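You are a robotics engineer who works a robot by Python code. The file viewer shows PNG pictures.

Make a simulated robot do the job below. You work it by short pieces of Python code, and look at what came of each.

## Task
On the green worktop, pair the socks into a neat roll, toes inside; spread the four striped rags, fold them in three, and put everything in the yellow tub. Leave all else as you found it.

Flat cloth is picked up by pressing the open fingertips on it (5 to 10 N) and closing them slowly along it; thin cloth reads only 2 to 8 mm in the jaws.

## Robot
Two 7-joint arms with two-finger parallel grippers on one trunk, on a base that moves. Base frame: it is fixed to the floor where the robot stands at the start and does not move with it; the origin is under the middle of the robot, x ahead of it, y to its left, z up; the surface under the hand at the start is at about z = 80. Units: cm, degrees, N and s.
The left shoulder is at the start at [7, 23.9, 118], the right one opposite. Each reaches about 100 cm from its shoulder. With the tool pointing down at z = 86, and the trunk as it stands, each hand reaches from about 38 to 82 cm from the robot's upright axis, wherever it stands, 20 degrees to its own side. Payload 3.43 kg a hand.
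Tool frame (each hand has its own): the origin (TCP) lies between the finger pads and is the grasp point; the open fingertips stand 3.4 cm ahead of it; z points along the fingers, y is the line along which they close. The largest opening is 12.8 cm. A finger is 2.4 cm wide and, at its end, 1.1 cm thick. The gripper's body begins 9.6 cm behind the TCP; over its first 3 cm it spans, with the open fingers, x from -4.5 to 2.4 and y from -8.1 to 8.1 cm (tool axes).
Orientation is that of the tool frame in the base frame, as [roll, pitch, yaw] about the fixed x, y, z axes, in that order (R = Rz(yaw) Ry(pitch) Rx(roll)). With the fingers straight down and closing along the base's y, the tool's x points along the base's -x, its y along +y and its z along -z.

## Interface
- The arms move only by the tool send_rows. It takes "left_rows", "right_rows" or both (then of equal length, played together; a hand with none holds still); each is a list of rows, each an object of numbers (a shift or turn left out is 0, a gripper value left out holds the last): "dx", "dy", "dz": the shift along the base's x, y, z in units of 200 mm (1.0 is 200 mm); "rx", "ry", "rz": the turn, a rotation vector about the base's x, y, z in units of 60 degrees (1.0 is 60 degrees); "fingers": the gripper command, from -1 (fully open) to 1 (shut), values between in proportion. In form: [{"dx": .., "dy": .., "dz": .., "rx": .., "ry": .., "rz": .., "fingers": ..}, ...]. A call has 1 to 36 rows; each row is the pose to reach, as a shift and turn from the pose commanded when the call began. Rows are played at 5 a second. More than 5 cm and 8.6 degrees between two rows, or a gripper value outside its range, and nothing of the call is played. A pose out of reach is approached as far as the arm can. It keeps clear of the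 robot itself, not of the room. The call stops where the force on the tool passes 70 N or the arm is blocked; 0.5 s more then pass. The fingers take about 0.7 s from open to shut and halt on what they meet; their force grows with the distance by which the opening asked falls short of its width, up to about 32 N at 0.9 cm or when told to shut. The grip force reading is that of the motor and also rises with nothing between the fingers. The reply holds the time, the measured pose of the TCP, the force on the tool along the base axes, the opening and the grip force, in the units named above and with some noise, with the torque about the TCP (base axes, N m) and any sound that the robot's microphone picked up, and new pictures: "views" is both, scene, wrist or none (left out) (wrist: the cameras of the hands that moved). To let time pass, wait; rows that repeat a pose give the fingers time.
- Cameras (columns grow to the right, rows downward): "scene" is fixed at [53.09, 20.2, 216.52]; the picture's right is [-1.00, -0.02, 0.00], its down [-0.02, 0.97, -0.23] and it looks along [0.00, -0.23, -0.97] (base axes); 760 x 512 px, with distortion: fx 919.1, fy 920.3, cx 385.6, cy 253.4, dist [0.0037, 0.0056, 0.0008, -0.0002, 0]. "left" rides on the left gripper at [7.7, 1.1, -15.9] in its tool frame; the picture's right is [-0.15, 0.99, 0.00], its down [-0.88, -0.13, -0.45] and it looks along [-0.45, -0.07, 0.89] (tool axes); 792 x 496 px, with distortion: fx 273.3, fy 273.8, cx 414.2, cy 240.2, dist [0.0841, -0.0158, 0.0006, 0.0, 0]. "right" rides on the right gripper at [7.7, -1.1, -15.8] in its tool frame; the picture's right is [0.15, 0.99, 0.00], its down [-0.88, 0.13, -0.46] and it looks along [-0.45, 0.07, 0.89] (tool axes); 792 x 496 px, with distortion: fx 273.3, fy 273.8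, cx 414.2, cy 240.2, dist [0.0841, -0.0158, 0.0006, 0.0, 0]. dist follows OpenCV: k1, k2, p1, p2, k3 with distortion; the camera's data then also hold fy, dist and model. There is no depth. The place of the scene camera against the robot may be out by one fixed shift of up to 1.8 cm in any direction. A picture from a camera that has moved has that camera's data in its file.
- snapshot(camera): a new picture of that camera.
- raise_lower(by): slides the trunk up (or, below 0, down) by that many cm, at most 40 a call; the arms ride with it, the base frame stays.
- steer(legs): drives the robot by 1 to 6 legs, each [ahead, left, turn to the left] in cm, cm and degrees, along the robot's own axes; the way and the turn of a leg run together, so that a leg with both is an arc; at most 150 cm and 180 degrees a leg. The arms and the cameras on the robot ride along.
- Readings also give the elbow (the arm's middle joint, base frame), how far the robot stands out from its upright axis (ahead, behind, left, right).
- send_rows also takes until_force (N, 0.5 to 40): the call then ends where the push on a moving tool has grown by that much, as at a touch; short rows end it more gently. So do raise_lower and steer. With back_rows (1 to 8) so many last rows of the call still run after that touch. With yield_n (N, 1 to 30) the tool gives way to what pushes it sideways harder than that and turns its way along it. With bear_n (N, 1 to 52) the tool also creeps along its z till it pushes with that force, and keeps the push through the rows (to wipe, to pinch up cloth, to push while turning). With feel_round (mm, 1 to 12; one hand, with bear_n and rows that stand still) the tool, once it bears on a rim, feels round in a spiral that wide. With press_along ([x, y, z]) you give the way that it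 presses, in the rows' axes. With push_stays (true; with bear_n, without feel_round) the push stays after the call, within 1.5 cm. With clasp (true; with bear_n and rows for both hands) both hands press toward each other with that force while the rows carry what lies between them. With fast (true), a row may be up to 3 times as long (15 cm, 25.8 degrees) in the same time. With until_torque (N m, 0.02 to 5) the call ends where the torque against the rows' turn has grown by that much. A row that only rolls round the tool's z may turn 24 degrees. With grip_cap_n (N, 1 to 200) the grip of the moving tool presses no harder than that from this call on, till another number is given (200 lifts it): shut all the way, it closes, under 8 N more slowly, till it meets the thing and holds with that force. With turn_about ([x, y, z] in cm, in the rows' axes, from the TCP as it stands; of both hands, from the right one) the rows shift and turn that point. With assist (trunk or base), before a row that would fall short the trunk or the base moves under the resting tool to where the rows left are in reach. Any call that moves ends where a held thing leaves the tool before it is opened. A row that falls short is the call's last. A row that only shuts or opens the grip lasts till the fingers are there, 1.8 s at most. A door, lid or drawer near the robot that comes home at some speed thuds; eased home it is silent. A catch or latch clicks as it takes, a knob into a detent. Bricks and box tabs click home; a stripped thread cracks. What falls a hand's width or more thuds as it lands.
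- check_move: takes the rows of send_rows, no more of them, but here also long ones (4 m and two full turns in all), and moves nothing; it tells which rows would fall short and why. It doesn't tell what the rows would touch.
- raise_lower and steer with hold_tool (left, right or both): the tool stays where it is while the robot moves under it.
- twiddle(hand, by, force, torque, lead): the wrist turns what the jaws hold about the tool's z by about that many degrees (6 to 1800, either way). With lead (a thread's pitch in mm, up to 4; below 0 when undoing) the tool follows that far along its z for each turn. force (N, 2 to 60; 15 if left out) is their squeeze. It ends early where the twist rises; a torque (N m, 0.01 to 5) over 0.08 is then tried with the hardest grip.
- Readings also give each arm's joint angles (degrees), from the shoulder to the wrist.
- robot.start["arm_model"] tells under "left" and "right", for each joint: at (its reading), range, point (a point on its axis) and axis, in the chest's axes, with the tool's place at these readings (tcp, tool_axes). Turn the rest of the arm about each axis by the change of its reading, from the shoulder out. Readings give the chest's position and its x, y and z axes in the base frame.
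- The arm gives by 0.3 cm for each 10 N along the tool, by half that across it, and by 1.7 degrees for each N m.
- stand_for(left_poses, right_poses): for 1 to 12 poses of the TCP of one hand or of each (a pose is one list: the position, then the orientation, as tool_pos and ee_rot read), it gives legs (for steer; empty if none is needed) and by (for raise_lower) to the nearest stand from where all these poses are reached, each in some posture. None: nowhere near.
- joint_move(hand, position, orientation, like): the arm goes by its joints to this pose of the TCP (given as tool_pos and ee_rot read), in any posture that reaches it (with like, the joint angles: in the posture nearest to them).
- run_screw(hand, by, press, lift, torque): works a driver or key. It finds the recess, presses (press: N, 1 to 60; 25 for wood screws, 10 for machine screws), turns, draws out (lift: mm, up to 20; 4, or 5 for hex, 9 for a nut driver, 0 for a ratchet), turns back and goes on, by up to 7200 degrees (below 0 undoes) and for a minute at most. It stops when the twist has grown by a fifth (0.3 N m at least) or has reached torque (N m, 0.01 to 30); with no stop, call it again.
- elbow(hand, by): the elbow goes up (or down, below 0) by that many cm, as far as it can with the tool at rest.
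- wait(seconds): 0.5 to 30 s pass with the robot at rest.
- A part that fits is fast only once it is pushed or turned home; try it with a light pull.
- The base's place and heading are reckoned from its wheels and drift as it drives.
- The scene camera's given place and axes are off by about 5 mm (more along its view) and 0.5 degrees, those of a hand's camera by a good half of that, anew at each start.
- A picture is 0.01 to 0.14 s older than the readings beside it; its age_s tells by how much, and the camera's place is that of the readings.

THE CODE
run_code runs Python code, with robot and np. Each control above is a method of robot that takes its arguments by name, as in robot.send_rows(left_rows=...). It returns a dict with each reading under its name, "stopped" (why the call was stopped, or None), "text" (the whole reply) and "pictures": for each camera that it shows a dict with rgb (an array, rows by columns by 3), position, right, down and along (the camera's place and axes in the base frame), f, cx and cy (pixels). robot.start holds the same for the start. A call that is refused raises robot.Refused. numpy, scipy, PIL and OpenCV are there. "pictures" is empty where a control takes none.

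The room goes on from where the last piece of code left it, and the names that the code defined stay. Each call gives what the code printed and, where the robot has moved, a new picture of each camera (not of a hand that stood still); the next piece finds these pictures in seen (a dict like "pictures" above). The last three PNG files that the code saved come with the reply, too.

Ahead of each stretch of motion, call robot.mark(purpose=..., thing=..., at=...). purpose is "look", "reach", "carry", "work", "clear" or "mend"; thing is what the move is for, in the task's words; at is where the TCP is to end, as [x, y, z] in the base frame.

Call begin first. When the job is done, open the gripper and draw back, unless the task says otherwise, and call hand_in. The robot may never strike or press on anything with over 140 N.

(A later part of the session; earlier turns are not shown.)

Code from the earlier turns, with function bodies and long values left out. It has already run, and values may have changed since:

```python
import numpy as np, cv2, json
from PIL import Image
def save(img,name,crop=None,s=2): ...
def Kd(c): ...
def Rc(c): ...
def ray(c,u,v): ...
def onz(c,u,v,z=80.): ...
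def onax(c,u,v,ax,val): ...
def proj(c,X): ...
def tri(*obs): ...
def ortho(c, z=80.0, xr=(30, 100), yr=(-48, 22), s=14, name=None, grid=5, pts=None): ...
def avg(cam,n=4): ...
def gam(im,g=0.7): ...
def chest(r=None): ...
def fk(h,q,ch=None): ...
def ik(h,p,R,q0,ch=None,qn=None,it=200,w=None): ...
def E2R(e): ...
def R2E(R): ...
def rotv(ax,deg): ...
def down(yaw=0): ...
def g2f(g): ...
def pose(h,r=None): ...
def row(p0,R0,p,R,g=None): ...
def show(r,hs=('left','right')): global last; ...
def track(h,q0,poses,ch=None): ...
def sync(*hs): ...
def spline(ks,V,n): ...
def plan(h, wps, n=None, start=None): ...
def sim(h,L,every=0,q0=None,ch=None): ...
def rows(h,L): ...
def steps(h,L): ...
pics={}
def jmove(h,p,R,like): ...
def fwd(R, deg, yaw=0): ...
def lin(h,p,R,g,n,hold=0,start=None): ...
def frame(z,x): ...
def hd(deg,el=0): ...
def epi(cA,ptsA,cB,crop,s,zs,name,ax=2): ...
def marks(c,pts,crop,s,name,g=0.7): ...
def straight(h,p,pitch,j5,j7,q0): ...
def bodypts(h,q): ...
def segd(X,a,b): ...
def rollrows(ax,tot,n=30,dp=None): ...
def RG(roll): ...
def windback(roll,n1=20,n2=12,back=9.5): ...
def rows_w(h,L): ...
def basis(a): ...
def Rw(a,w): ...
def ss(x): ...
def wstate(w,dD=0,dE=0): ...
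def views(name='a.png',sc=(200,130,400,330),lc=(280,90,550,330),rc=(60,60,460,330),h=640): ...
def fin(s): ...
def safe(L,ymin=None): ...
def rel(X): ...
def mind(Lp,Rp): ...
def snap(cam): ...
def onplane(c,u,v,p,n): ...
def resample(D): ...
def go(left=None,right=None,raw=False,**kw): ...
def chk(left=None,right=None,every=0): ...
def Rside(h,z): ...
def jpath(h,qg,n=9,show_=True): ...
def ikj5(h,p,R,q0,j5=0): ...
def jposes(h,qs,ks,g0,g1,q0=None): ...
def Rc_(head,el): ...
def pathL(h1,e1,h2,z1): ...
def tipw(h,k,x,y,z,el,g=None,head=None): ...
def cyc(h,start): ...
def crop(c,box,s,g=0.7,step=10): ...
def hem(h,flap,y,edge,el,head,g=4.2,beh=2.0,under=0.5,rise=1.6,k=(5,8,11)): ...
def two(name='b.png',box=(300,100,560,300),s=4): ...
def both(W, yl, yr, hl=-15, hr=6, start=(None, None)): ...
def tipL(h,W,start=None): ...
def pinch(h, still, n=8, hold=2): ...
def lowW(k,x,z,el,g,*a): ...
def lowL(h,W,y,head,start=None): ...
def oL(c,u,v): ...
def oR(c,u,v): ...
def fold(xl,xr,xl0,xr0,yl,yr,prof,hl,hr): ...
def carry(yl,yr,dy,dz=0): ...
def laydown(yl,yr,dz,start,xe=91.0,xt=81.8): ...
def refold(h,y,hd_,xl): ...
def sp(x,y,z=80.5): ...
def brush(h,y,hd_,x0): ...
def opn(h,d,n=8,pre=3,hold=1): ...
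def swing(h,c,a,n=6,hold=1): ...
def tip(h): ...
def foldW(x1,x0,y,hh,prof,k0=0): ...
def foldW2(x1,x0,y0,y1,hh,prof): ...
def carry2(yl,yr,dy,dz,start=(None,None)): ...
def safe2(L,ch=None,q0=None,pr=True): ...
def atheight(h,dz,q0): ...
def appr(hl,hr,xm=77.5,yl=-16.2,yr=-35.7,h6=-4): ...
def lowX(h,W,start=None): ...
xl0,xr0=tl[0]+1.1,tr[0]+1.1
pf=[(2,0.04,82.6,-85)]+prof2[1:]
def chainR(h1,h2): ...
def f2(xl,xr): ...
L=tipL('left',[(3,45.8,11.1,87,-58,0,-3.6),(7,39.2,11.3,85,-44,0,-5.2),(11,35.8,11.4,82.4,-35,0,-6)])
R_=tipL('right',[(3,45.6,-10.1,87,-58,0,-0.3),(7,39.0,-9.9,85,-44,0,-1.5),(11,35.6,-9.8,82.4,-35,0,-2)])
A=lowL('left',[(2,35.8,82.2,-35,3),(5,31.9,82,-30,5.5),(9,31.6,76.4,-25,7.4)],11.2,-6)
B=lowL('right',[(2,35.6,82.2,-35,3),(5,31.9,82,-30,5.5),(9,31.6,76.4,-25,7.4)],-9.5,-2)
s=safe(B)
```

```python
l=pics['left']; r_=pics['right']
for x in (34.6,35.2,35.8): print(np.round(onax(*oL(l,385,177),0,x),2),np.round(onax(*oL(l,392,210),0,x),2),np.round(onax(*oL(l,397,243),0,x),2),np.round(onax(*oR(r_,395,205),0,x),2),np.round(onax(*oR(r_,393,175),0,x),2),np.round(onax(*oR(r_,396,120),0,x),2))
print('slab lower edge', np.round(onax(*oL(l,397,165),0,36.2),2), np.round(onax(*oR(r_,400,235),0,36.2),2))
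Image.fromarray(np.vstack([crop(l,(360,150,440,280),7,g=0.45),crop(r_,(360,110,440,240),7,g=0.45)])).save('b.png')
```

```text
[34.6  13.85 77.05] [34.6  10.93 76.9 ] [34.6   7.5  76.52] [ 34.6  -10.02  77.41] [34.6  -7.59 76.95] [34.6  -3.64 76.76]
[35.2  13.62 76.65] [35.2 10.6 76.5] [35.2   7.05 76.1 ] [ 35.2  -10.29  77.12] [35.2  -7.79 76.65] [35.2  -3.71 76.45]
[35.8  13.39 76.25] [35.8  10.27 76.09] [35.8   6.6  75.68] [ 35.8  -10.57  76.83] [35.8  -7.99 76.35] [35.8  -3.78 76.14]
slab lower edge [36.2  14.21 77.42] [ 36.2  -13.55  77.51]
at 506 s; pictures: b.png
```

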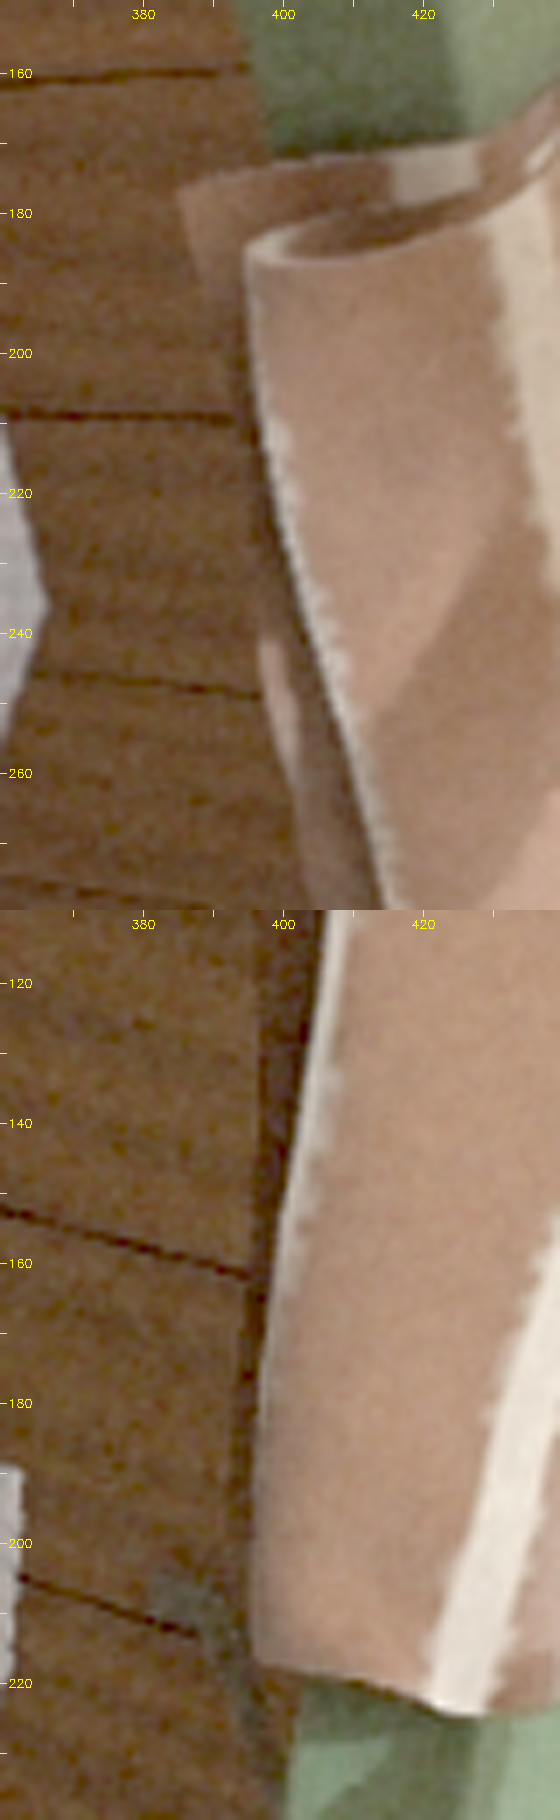

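```python
SC=[(2,33.2,75.5,-24,8.3),(5,36.7,75.2,-23,8.5),(7,36.6,76.2,-23,7.8),(10,35.55,77.0,-22.5,7.2),(13,34.9,78.1,-22,6.3),(16,34.6,79.3,-22,5.2),(19,35.6,80.0,-22,4.3)]
A1=lowL('left',SC,11.1,-6); B1=lowL('right',SC,-9.4,-2)
chk(A1,B1); s=safe(B1)
if s>3:
    r=go(A1,B1)
    two('b.png',(350,160,470,280),7)
    c=snap('scene'); ortho(c,80.8,(28,52),(-17,18),24,'a.png',grid=2)
```

```text
steps left 19 (np.float64(1.45), np.float64(0.56))
 sim left err 0.01 margins [ 69.  49.  55.  30. 100.  21. 165.] q end [  5.   26.5 -91.2 114.4 -63.  -93.8   4. ] elb end [17.7 46.7 96.7] elb y 46.3 46.7 zmin 96.4
 steps right 19 (np.float64(1.45), np.float64(0.56))
 sim right err 0.01 margins [ 28.  33. 122.  26. 105.  92.  24.] q end [-35.4  11.  -25.1 118.2 -56.8 -23.3 145.9] elb end [-19.9 -18.6 100. ] elb y -18.6 -17.7 zmin 98.6
 check: every row is in reach
 shelf clearance 11.6 elbow end [-19.9 -18.6 100. ]
t 510.6 stopped: None chest [0.82, 8.95, 136.29]
  L [33.21, 11.47, 82.99] [112.1, -0.1, 84.3] F [-0.1, 0.1, 1.0] gap 4.46 gf 0.0 q [4.4, 26.3, -91.2, 113.9, -63.8, -94.2, 4.1] elb [17.6, 46.5, 96.6]
  R [33.16, -9.3, 83.0] [112.0, -0.3, 88.0] F [1.0, 2.5, -2.1] gap 4.45 gf 0.0 q [-36.5, 10.0, -23.9, 118.0, -57.6, -21.4, 146.2] elb [-20.1, -17.9, 100.4]
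   left joints allow a turn about the tool's z of : [190.0, -180.0]
   right joints allow a turn about the tool's z of : [120.0, -360.0]
at 511 s; pictures: scene, right, left, b.png, a.png
```

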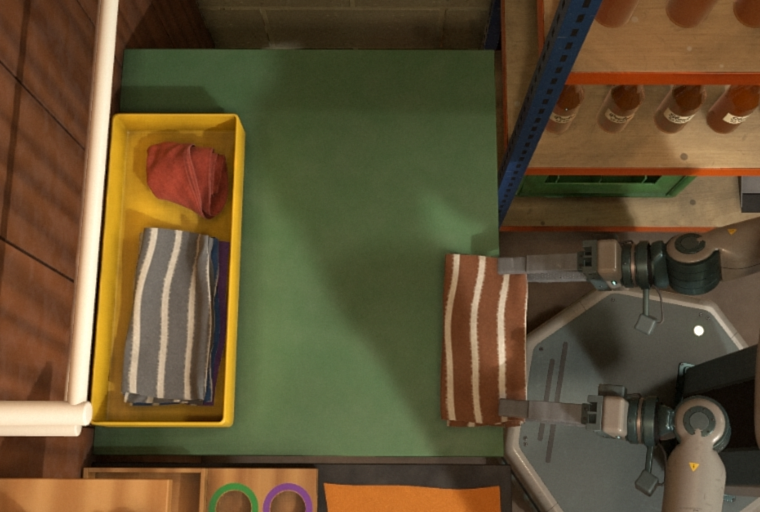

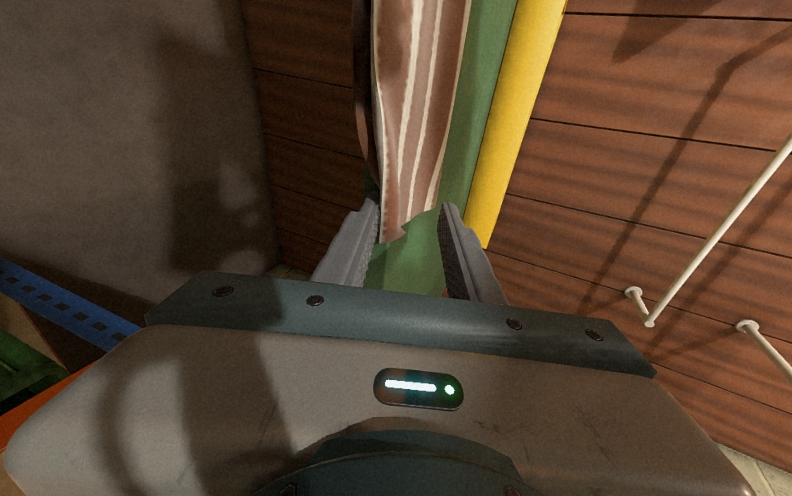

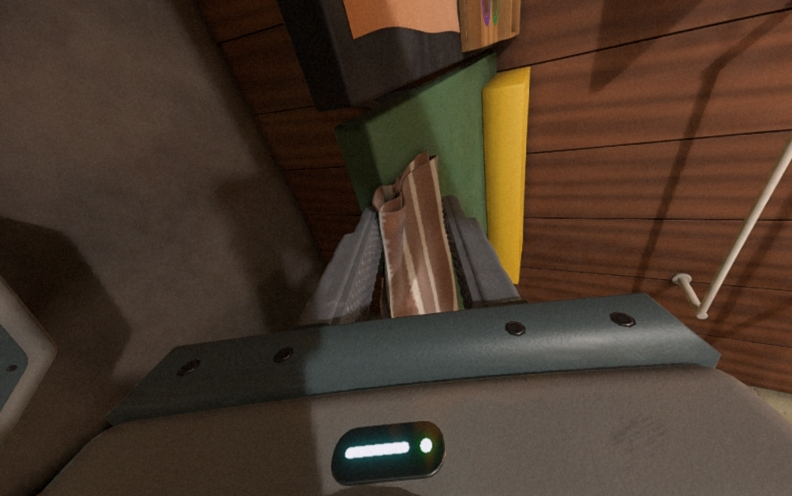

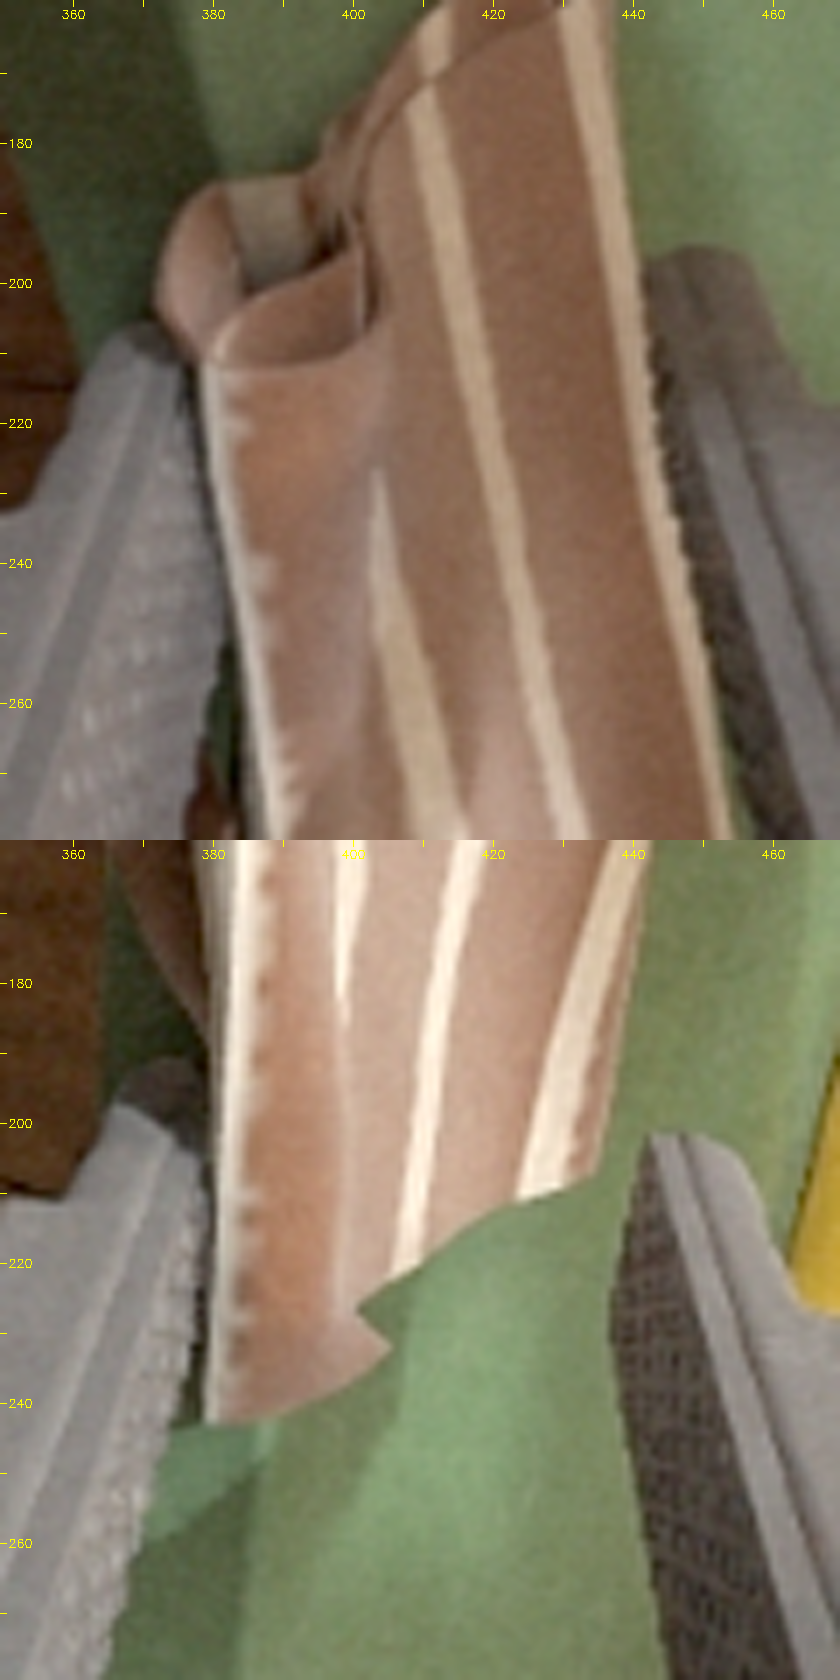

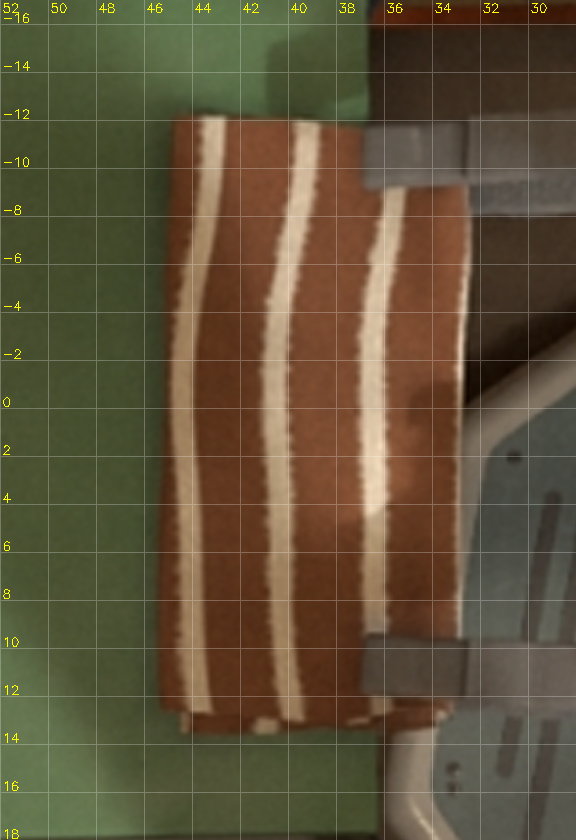

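```python
CL=[(2,35.8,80.35,-22,2.6),(6,35.9,80.6,-22,0)]
A1=lowL('left',CL,11.1,-6); B1=lowL('right',CL,-9.4,-2)
r=go(A1+[A1[-1]]*2,B1+[B1[-1]]*2)
two('c.png',(330,120,500,280),5)
def carry3(yl,yr,dy,dz):
    P=[(3,37.3,84.5,-21,0),(7,44,91,-19,.1),(12,56,96.5,-18,.35),(19,76,99+dz/3,-20,.8),(24,87,97.7+dz*.75,-22,1),(28,90.3,93+dz,-28,1)]
    return both([(k,x,z,el,0,-6,-2,yl+dy*s,yr+dy*s) for k,x,z,el,s in P],0,0)
A2,B2=carry3(11.1,-9.4,-2.1,2.8)
chk(A2,B2); s=safe(B2)
if s>3:
    robot.mark(purpose='carry',thing='brown striped rag',at=[80.3,9.1,87.9])
    r=go(A2[:9],B2[:9])
    two('b.png',(260,40,520,330),3)
```

```text
t 512.2 stopped: None chest [0.79, 8.96, 136.3]
  L [32.71, 11.5, 81.72] [111.9, -0.2, 84.3] F [-0.3, 0.6, 3.5] gap 0.49 gf 5.2 q [4.5, 25.8, -92.4, 111.4, -64.1, -94.2, 6.4] elb [17.6, 46.2, 96.5]
  R [32.61, -9.31, 81.58] [112.1, -0.2, 88.0] F [0.8, 2.3, -2.5] gap 0.74 gf 12.3 q [-37.3, 8.5, -22.2, 115.5, -61.3, -18.3, 149.3] elb [-20.5, -16.8, 100.6]
   left_mean force : [-0.35, 0.46, 3.31]
   right_mean force : [1.1, 2.5, -2.1]
   left joints allow a turn about the tool's z of : [190.0, -170.0]
   right joints allow a turn about the tool's z of : [130.0, -360.0]
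 steps left 28 (np.float64(3.08), np.float64(1.9))
 sim left err 0 margins [ 71.  44.  55.  16. 101.  19. 154.] q end [ 51.8  21.4 -67.1  74.6  -2.8 -54.6 -17.6] elb end [ 46.2  38.2 112.2] elb y 38.2 47.0 zmin 96.7
 steps right 28 (np.float64(3.08), np.float64(1.9))
 sim right err 0 margins [ 30.  24. 114.  16. 105.  61.  25.] q end [ 43.    0.5 -33.   60.1  -5.3 -40.5 121.5] elb end [ 34.  -19.9 107. ] elb y -24.3 -18.0 zmin 94.3
 check: every row is in reach
 shelf clearance 4.8 elbow end [ 34.  -19.9 107. ]
t 514.7 stopped: None chest [0.93, 8.92, 136.3]
  L [45.13, 11.15, 94.38] [108.5, -0.2, 84.2] F [-0.1, -0.4, 0.4] gap 0.47 gf 4.3 q [16.7, 29.0, -83.9, 128.0, -52.3, -95.4, -9.1] elb [26.4, 46.9, 99.0]
  R [45.07, -9.72, 94.32] [108.4, -0.2, 88.3] F [0.2, 2.8, -2.4] gap 0.76 gf 12.8 q [-16.3, 15.4, -32.9, 128.5, -36.3, -44.7, 130.8] elb [-7.2, -23.8, 95.5]
   left joints allow a turn about the tool's z of : [180.0, -220.0]
   right joints allow a turn about the tool's z of : [80.0, -360.0]
at 516 s; pictures: scene, right, left, c.png, b.png
```

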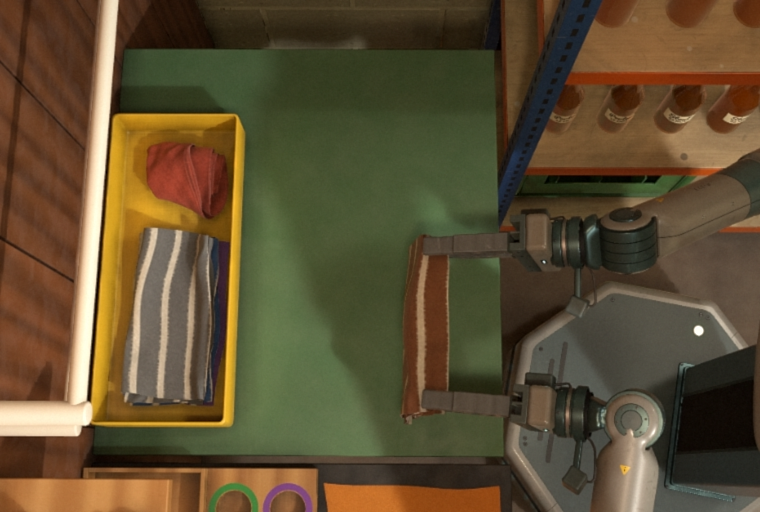

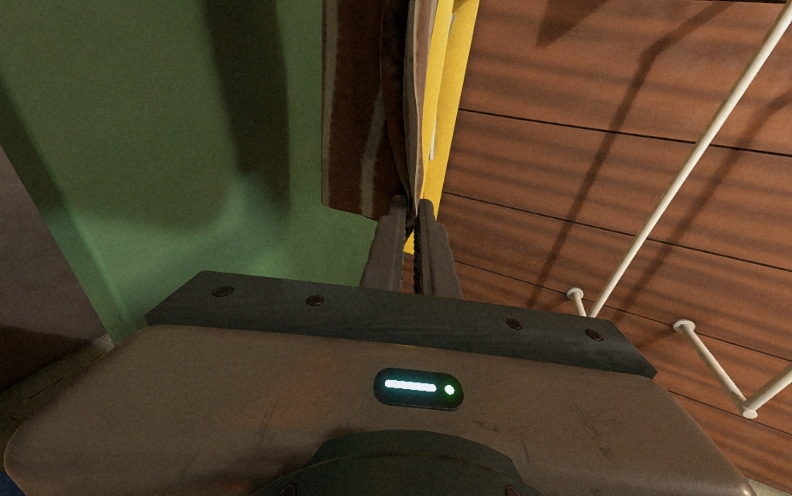

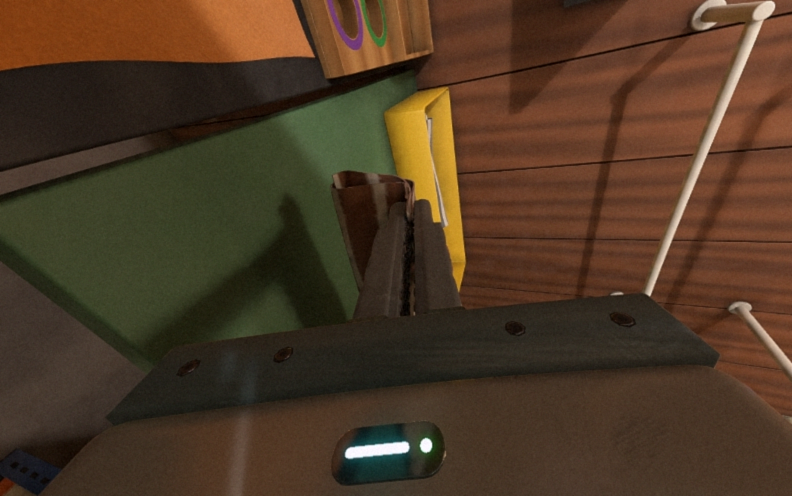

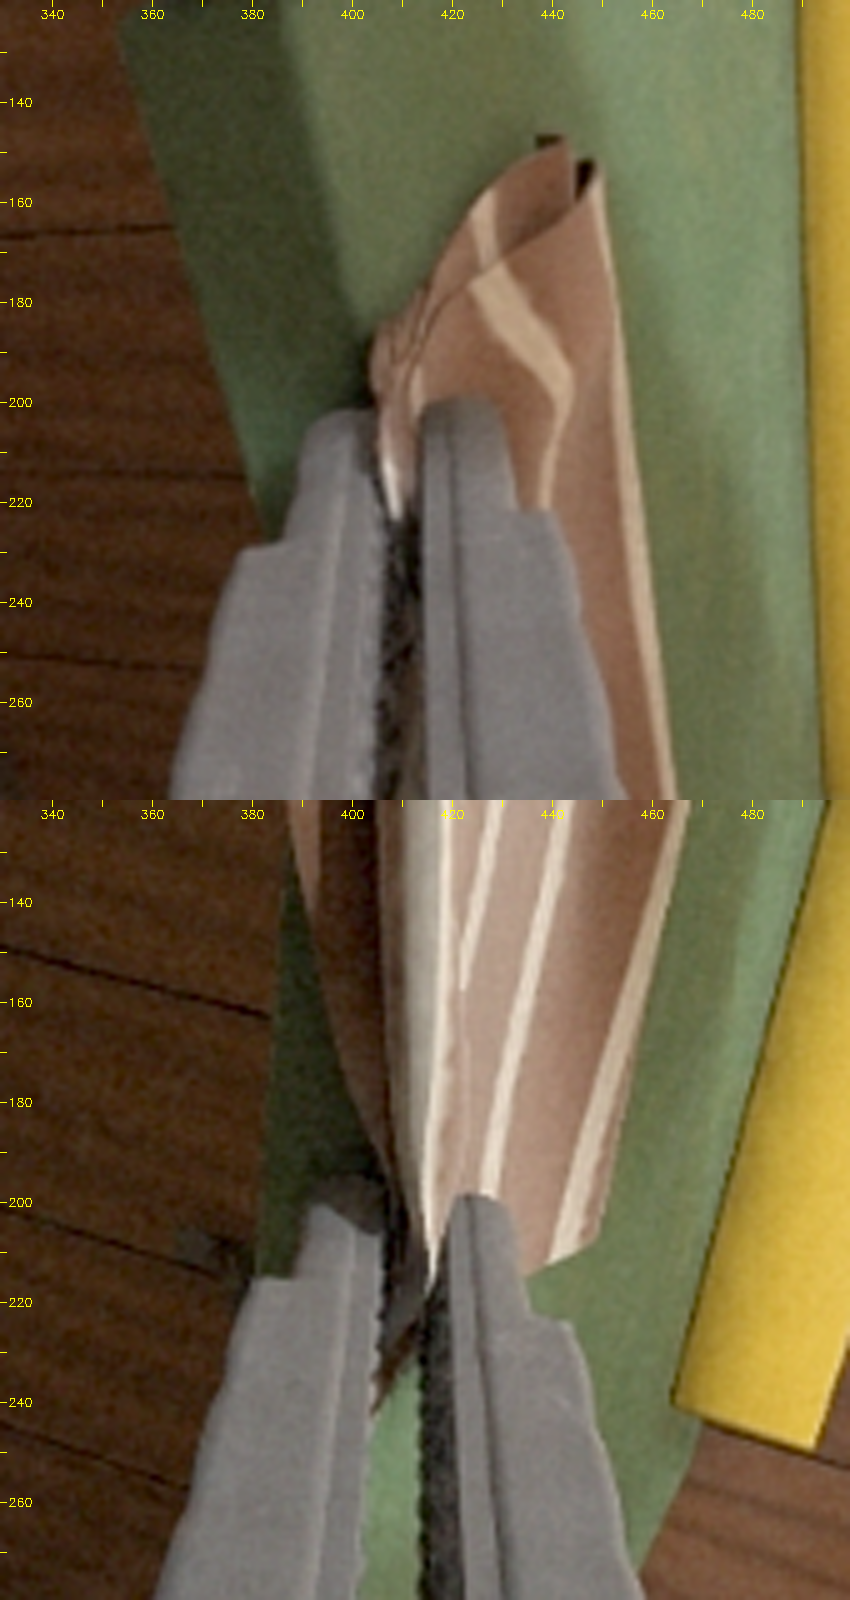

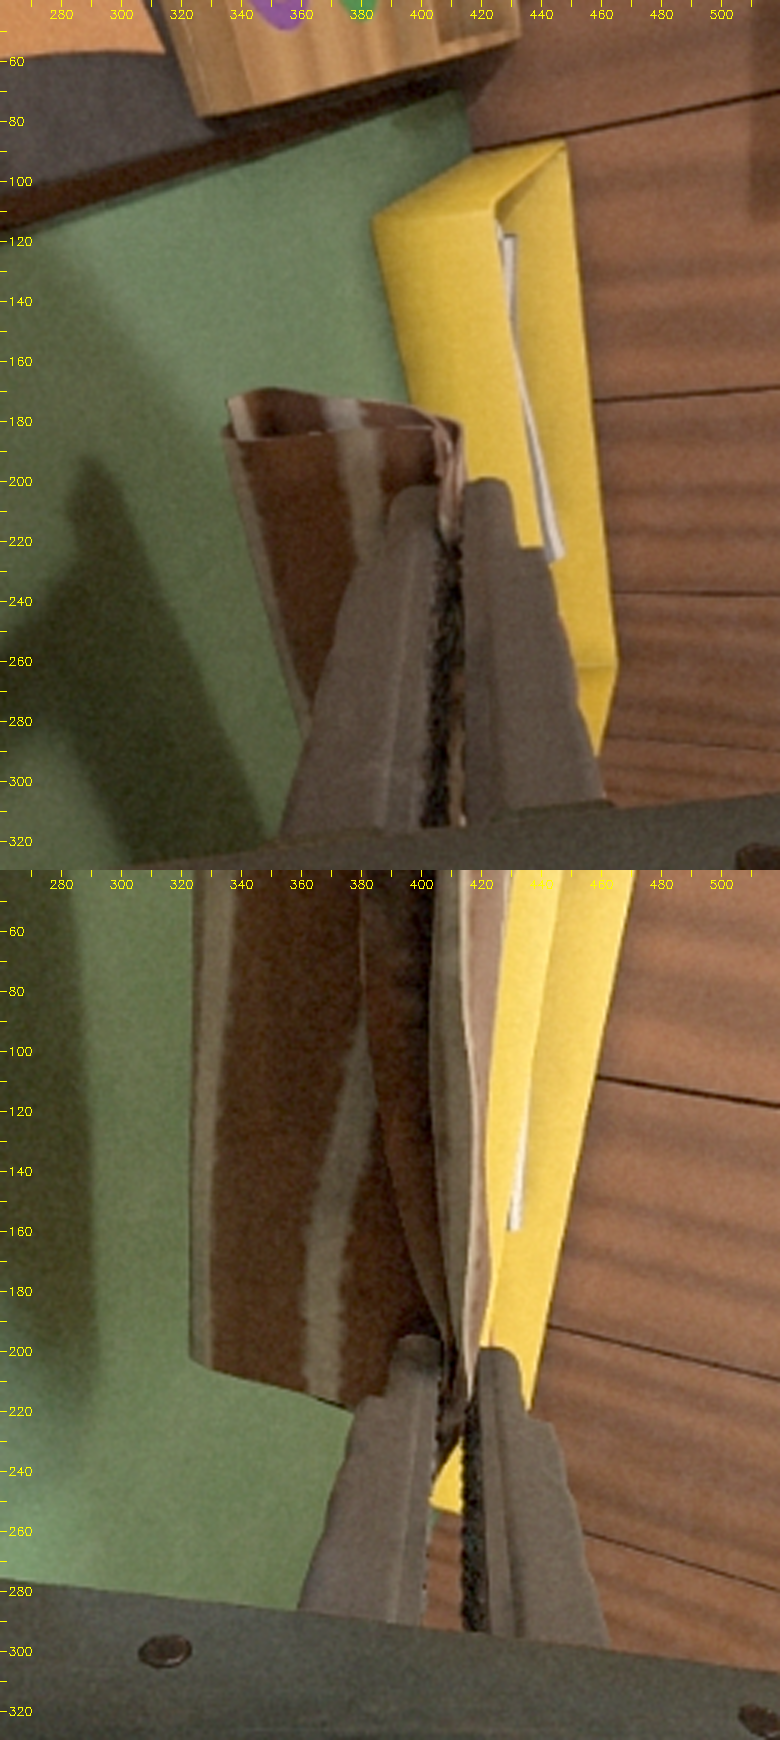

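```python
def tipsnow(): return tip('left'),tip('right')
print(tipsnow())
yl,yr=9.05,-11.6
P=[(3,56,96.5,-18,.35),(10,76,100,-20,.8),(15,87,99.8,-22,1),(19,90.3,96,-28,1),(21,91.0,94.1,-33,1),(23,90.6,92.3,-41,1),(26,87.6,89.8,-56,1),(30,84.0,87.6,-68,1)]
A2,B2=both([(k,x,z,el,0,-6,-2,11.1+(yl-11.1)*s,-9.4+(yr+9.4)*s) for k,x,z,el,s in P],0,0)
chk(A2,B2); s=safe(B2)
if s>3:
    r=go(A2,B2)
    two('b.png',(300,20,560,320),3)
    c=snap('scene'); ortho(c,85,(72,100),(-34,18),18,'a.png',grid=2)
```

```text
(array([48.38720033, 10.71202199, 93.54784815]), array([48.38719096, -9.78817724, 93.54784815]))
 steps left 30 (np.float64(3.13), np.float64(5.4))
 sim left err 0 margins [ 85.  38.  65.  16. 115.  21. 127.] q end [ 60.   15.5 -66.9  58.3  43.  -70.2 -44.7] elb end [ 49.5  33.2 116.6] elb y 33.2 46.9 zmin 99.7
 steps right 30 (np.float64(3.13), np.float64(5.4))
 sim right err 0 margins [ 54.  18. 113.  16. 130.  47.  43.] q end [ 57.3  -4.9 -32.6  35.6  18.8 -68.3 105.4] elb end [ 40.7 -17.1 115.8] elb y -24.3 -17.1 zmin 94.2
 check: every row is in reach
 shelf clearance 4.9 elbow end [ 40.7 -17.1 115.8]
t 524.2 stopped: None chest [1.46, 8.89, 136.25]
  L [82.74, 9.23, 90.48] [158.2, -0.2, 84.0] F [-0.1, -0.1, 0.3] gap 0.46 gf 4.3 q [58.8, 16.2, -64.9, 61.6, 40.9, -72.5, -44.0] elb [49.5, 33.8, 115.7]
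  R [82.65, -11.62, 90.51] [158.0, -0.3, 87.9] F [-0.4, 1.4, -1.5] gap 0.47 gf 3.6 q [54.6, -3.8, -30.9, 42.3, 16.9, -71.7, 106.0] elb [40.0, -17.8, 113.9]
   left joints allow a turn about the tool's z of : [140.0, -260.0]
   right joints allow a turn about the tool's z of : [80.0, -290.0]
at 524 s; pictures: scene, right, left, b.png, a.png
```

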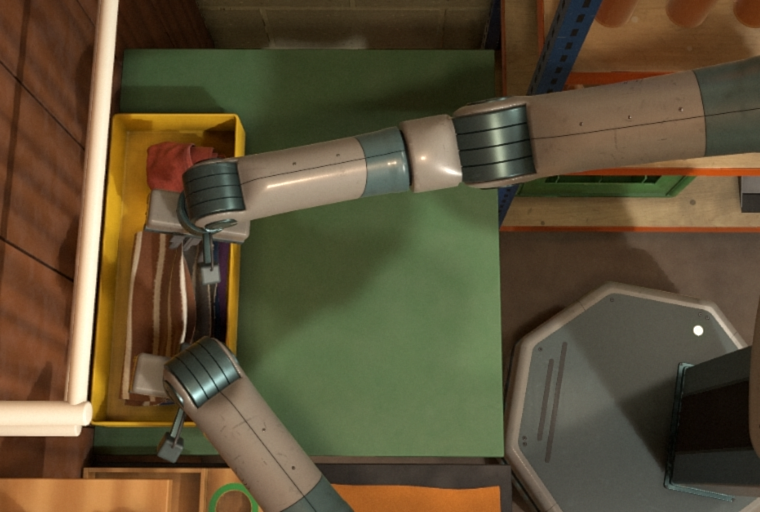

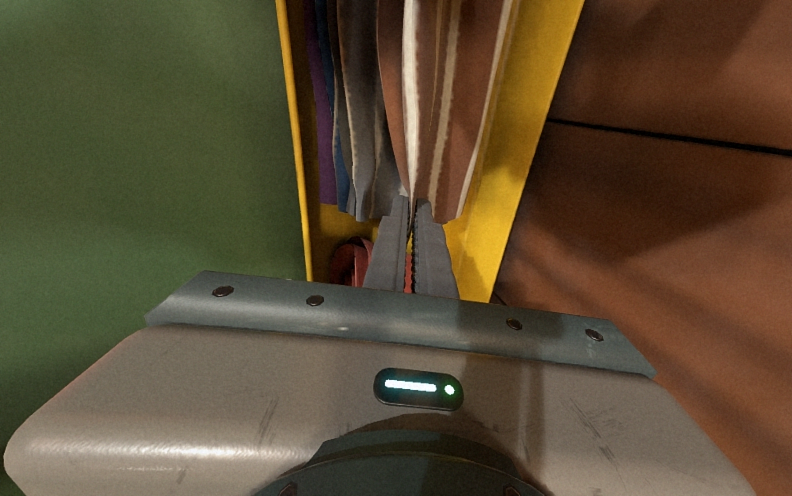

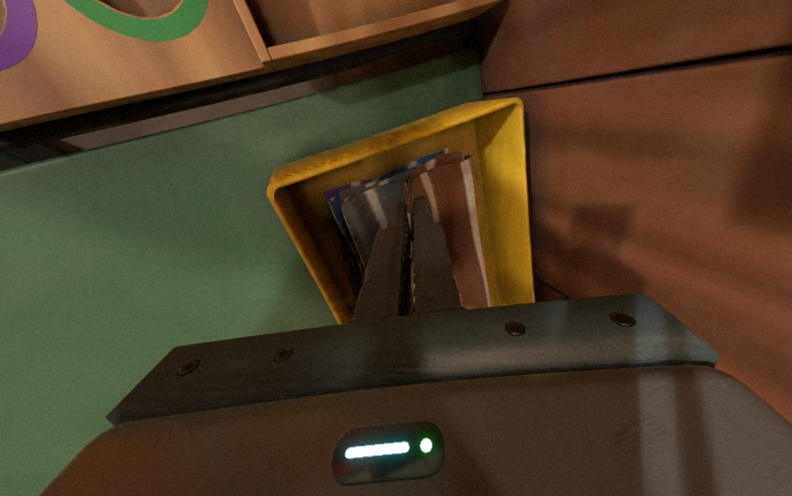

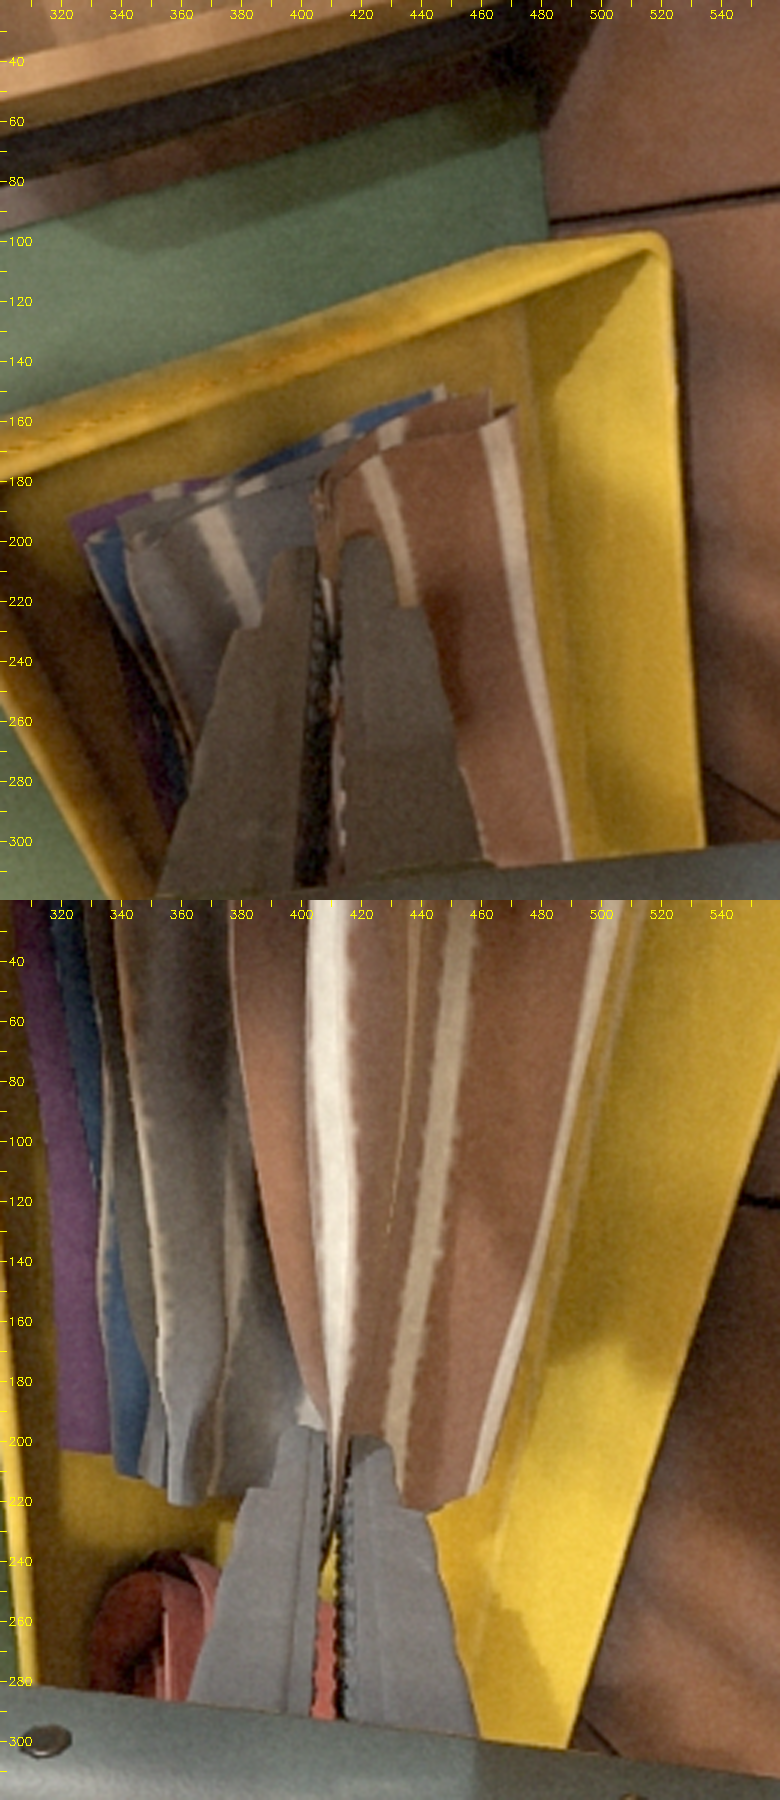

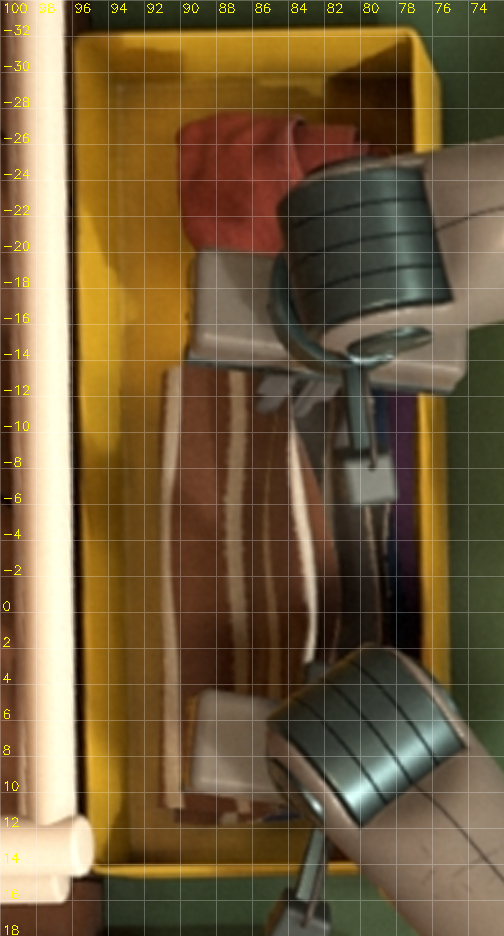

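```python
A3,B3=both([(4,82.3,85.4,-60,0)],yl,yr,-6,-2)
W=[lowW(2,82.3,85.4,-60,2.6),lowW(5,80.3,87.0,-57,3.2),lowW(10,76.5,94.5,-52,4.5)]
A4,B4=both(W,yl,yr,-6,-2,start=(A3[-1],B3[-1]))
chk(A3+A4,B3+B4); s=safe(B3+B4)
if s>3:
    r=go(A3,B3)
    if not r['stopped']:
        robot.mark(purpose='clear',thing='brown striped rag',at=[float(v) for v in A4[-1][0]])
        r=go(A4,B4)
    two('b.png',(280,20,560,320),3)
    c=snap('scene'); ortho(c,85,(72,100),(-34,18),18,'a.png',grid=2)
```

```text
steps left 14 (np.float64(2.21), np.float64(2.55))
 sim left err 0.01 margins [112.  40.  80.  50. 125.  34. 129.] q end [ 54.6  26.  -66.3  94.5  24.9 -80.6 -25.8] elb end [ 47.5  41.3 114.3] elb y 34.1 41.3 zmin 112.7
 steps right 14 (np.float64(2.21), np.float64(2.55))
 sim right err 0.01 margins [106.  19. 114.  41. 148.  34.  58.] q end [ 40.    5.  -32.1  84.4   9.8 -81.1 114.5] elb end [ 32.4 -23.1 105.3] elb y -23.1 -17.8 zmin 105.3
 check: every row is in reach
 shelf clearance 6.2 elbow end [ 32.4 -23.1 105.3]
t 525.7 stopped: None chest [1.42, 8.9, 136.28]
  L [80.59, 9.29, 88.09] [150.1, -0.1, 84.0] F [-0.9, 0.5, 0.2] gap 0.46 gf 4.8 q [54.1, 20.0, -68.4, 71.5, 31.1, -67.7, -33.8] elb [47.59, 36.9, 113.1]
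  R [80.48, -11.57, 88.11] [150.3, -0.1, 87.9] F [0.8, 1.2, -1.5] gap 0.47 gf 4.1 q [45.6, 0.6, -34.1, 56.9, 13.6, -68.1, 111.3] elb [35.7, -20.2, 108.19]
   left joints allow a turn about the tool's z of : [180.0, -240.0]
   right joints allow a turn about the tool's z of : [80.0, -320.0]
t 528.4 stopped: None chest [1.38, 8.9, 136.23]
  L [76.15, 9.3, 98.28] [142.2, -0.3, 84.0] F [-0.4, 0.1, -0.1] gap 4.35 gf 0.0 q [55.0, 26.4, -67.2, 95.4, 24.9, -81.1, -24.9] elb [47.5, 41.5, 114.5]
  R [76.05, -11.63, 98.32] [142.2, 0.0, 87.9] F [0.5, 2.3, -2.5] gap 4.39 gf 0.1 q [40.1, 6.2, -33.5, 85.7, 10.6, -81.6, 116.0] elb [32.1, -23.8, 105.3]
   left joints allow a turn about the tool's z of : [200.0, -200.0]
   right joints allow a turn about the tool's z of : [80.0, -360.0]
at 528 s; pictures: scene, right, left, b.png, a.png
```

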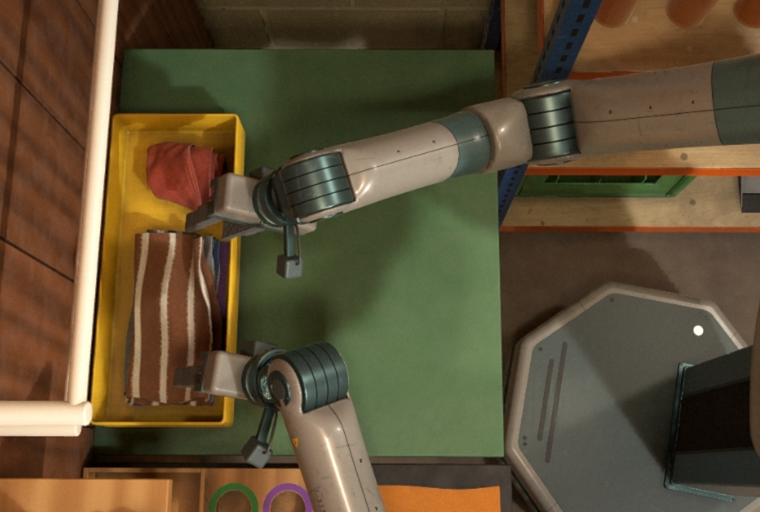

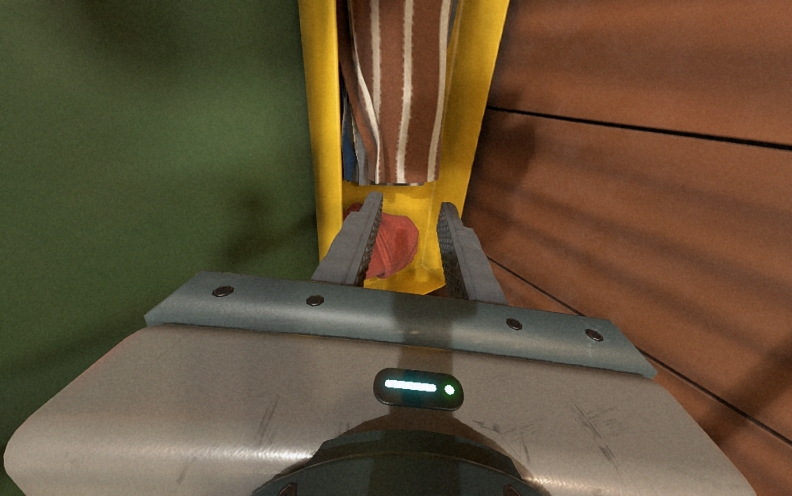

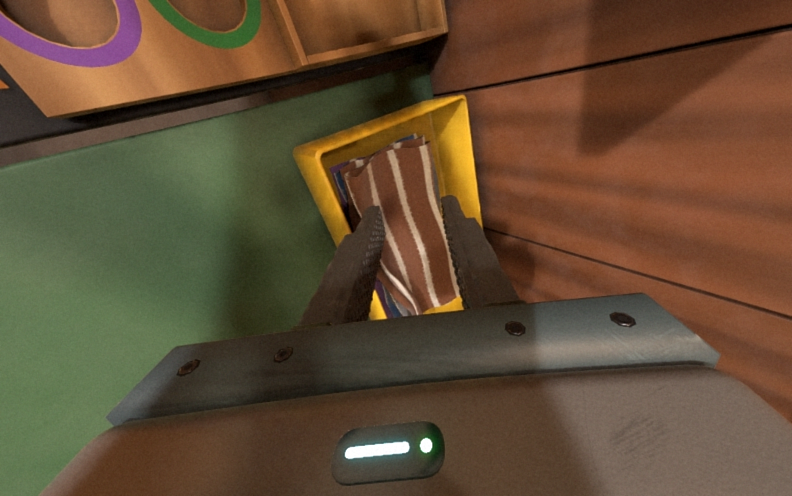

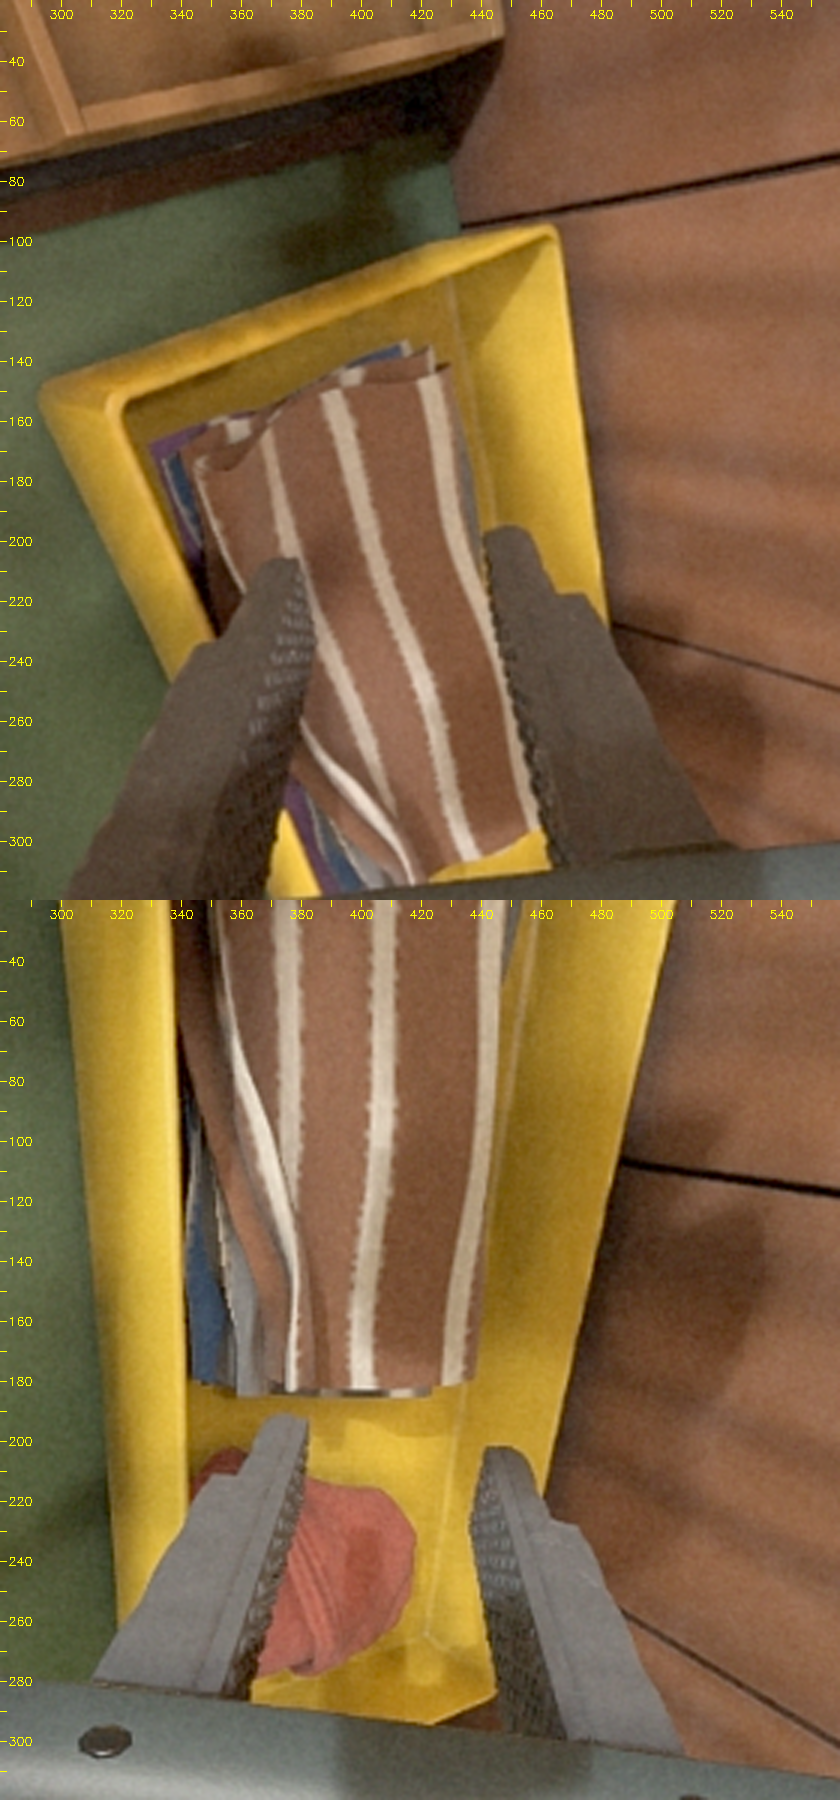

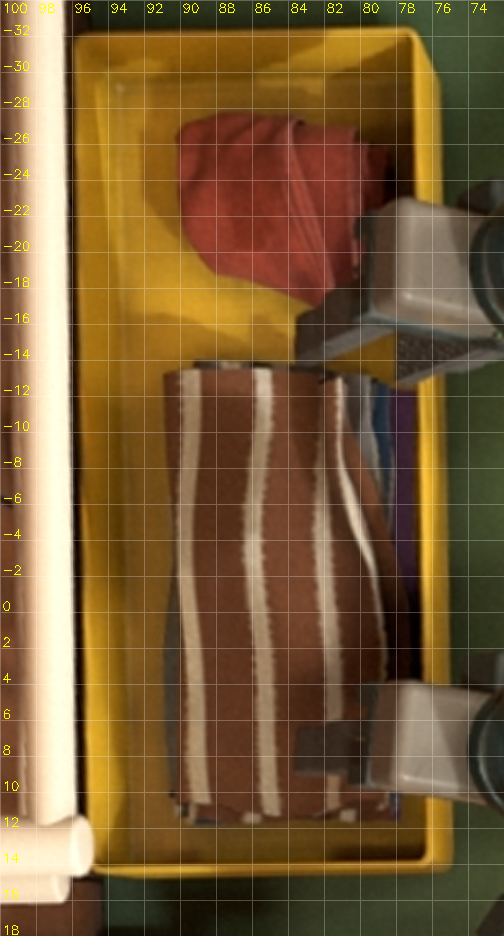

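```python
l=pics['left']; r_=pics['right']
Image.fromarray(crop(c,(180,222,240,300),12)).save('a.png')
Image.fromarray(crop(r_,(330,60,430,200),7)).save('b.png')
Image.fromarray(crop(l,(360,240,470,325),9)).save('c.png')
```

```text
at 528 s; pictures: a.png, b.png, c.png
```

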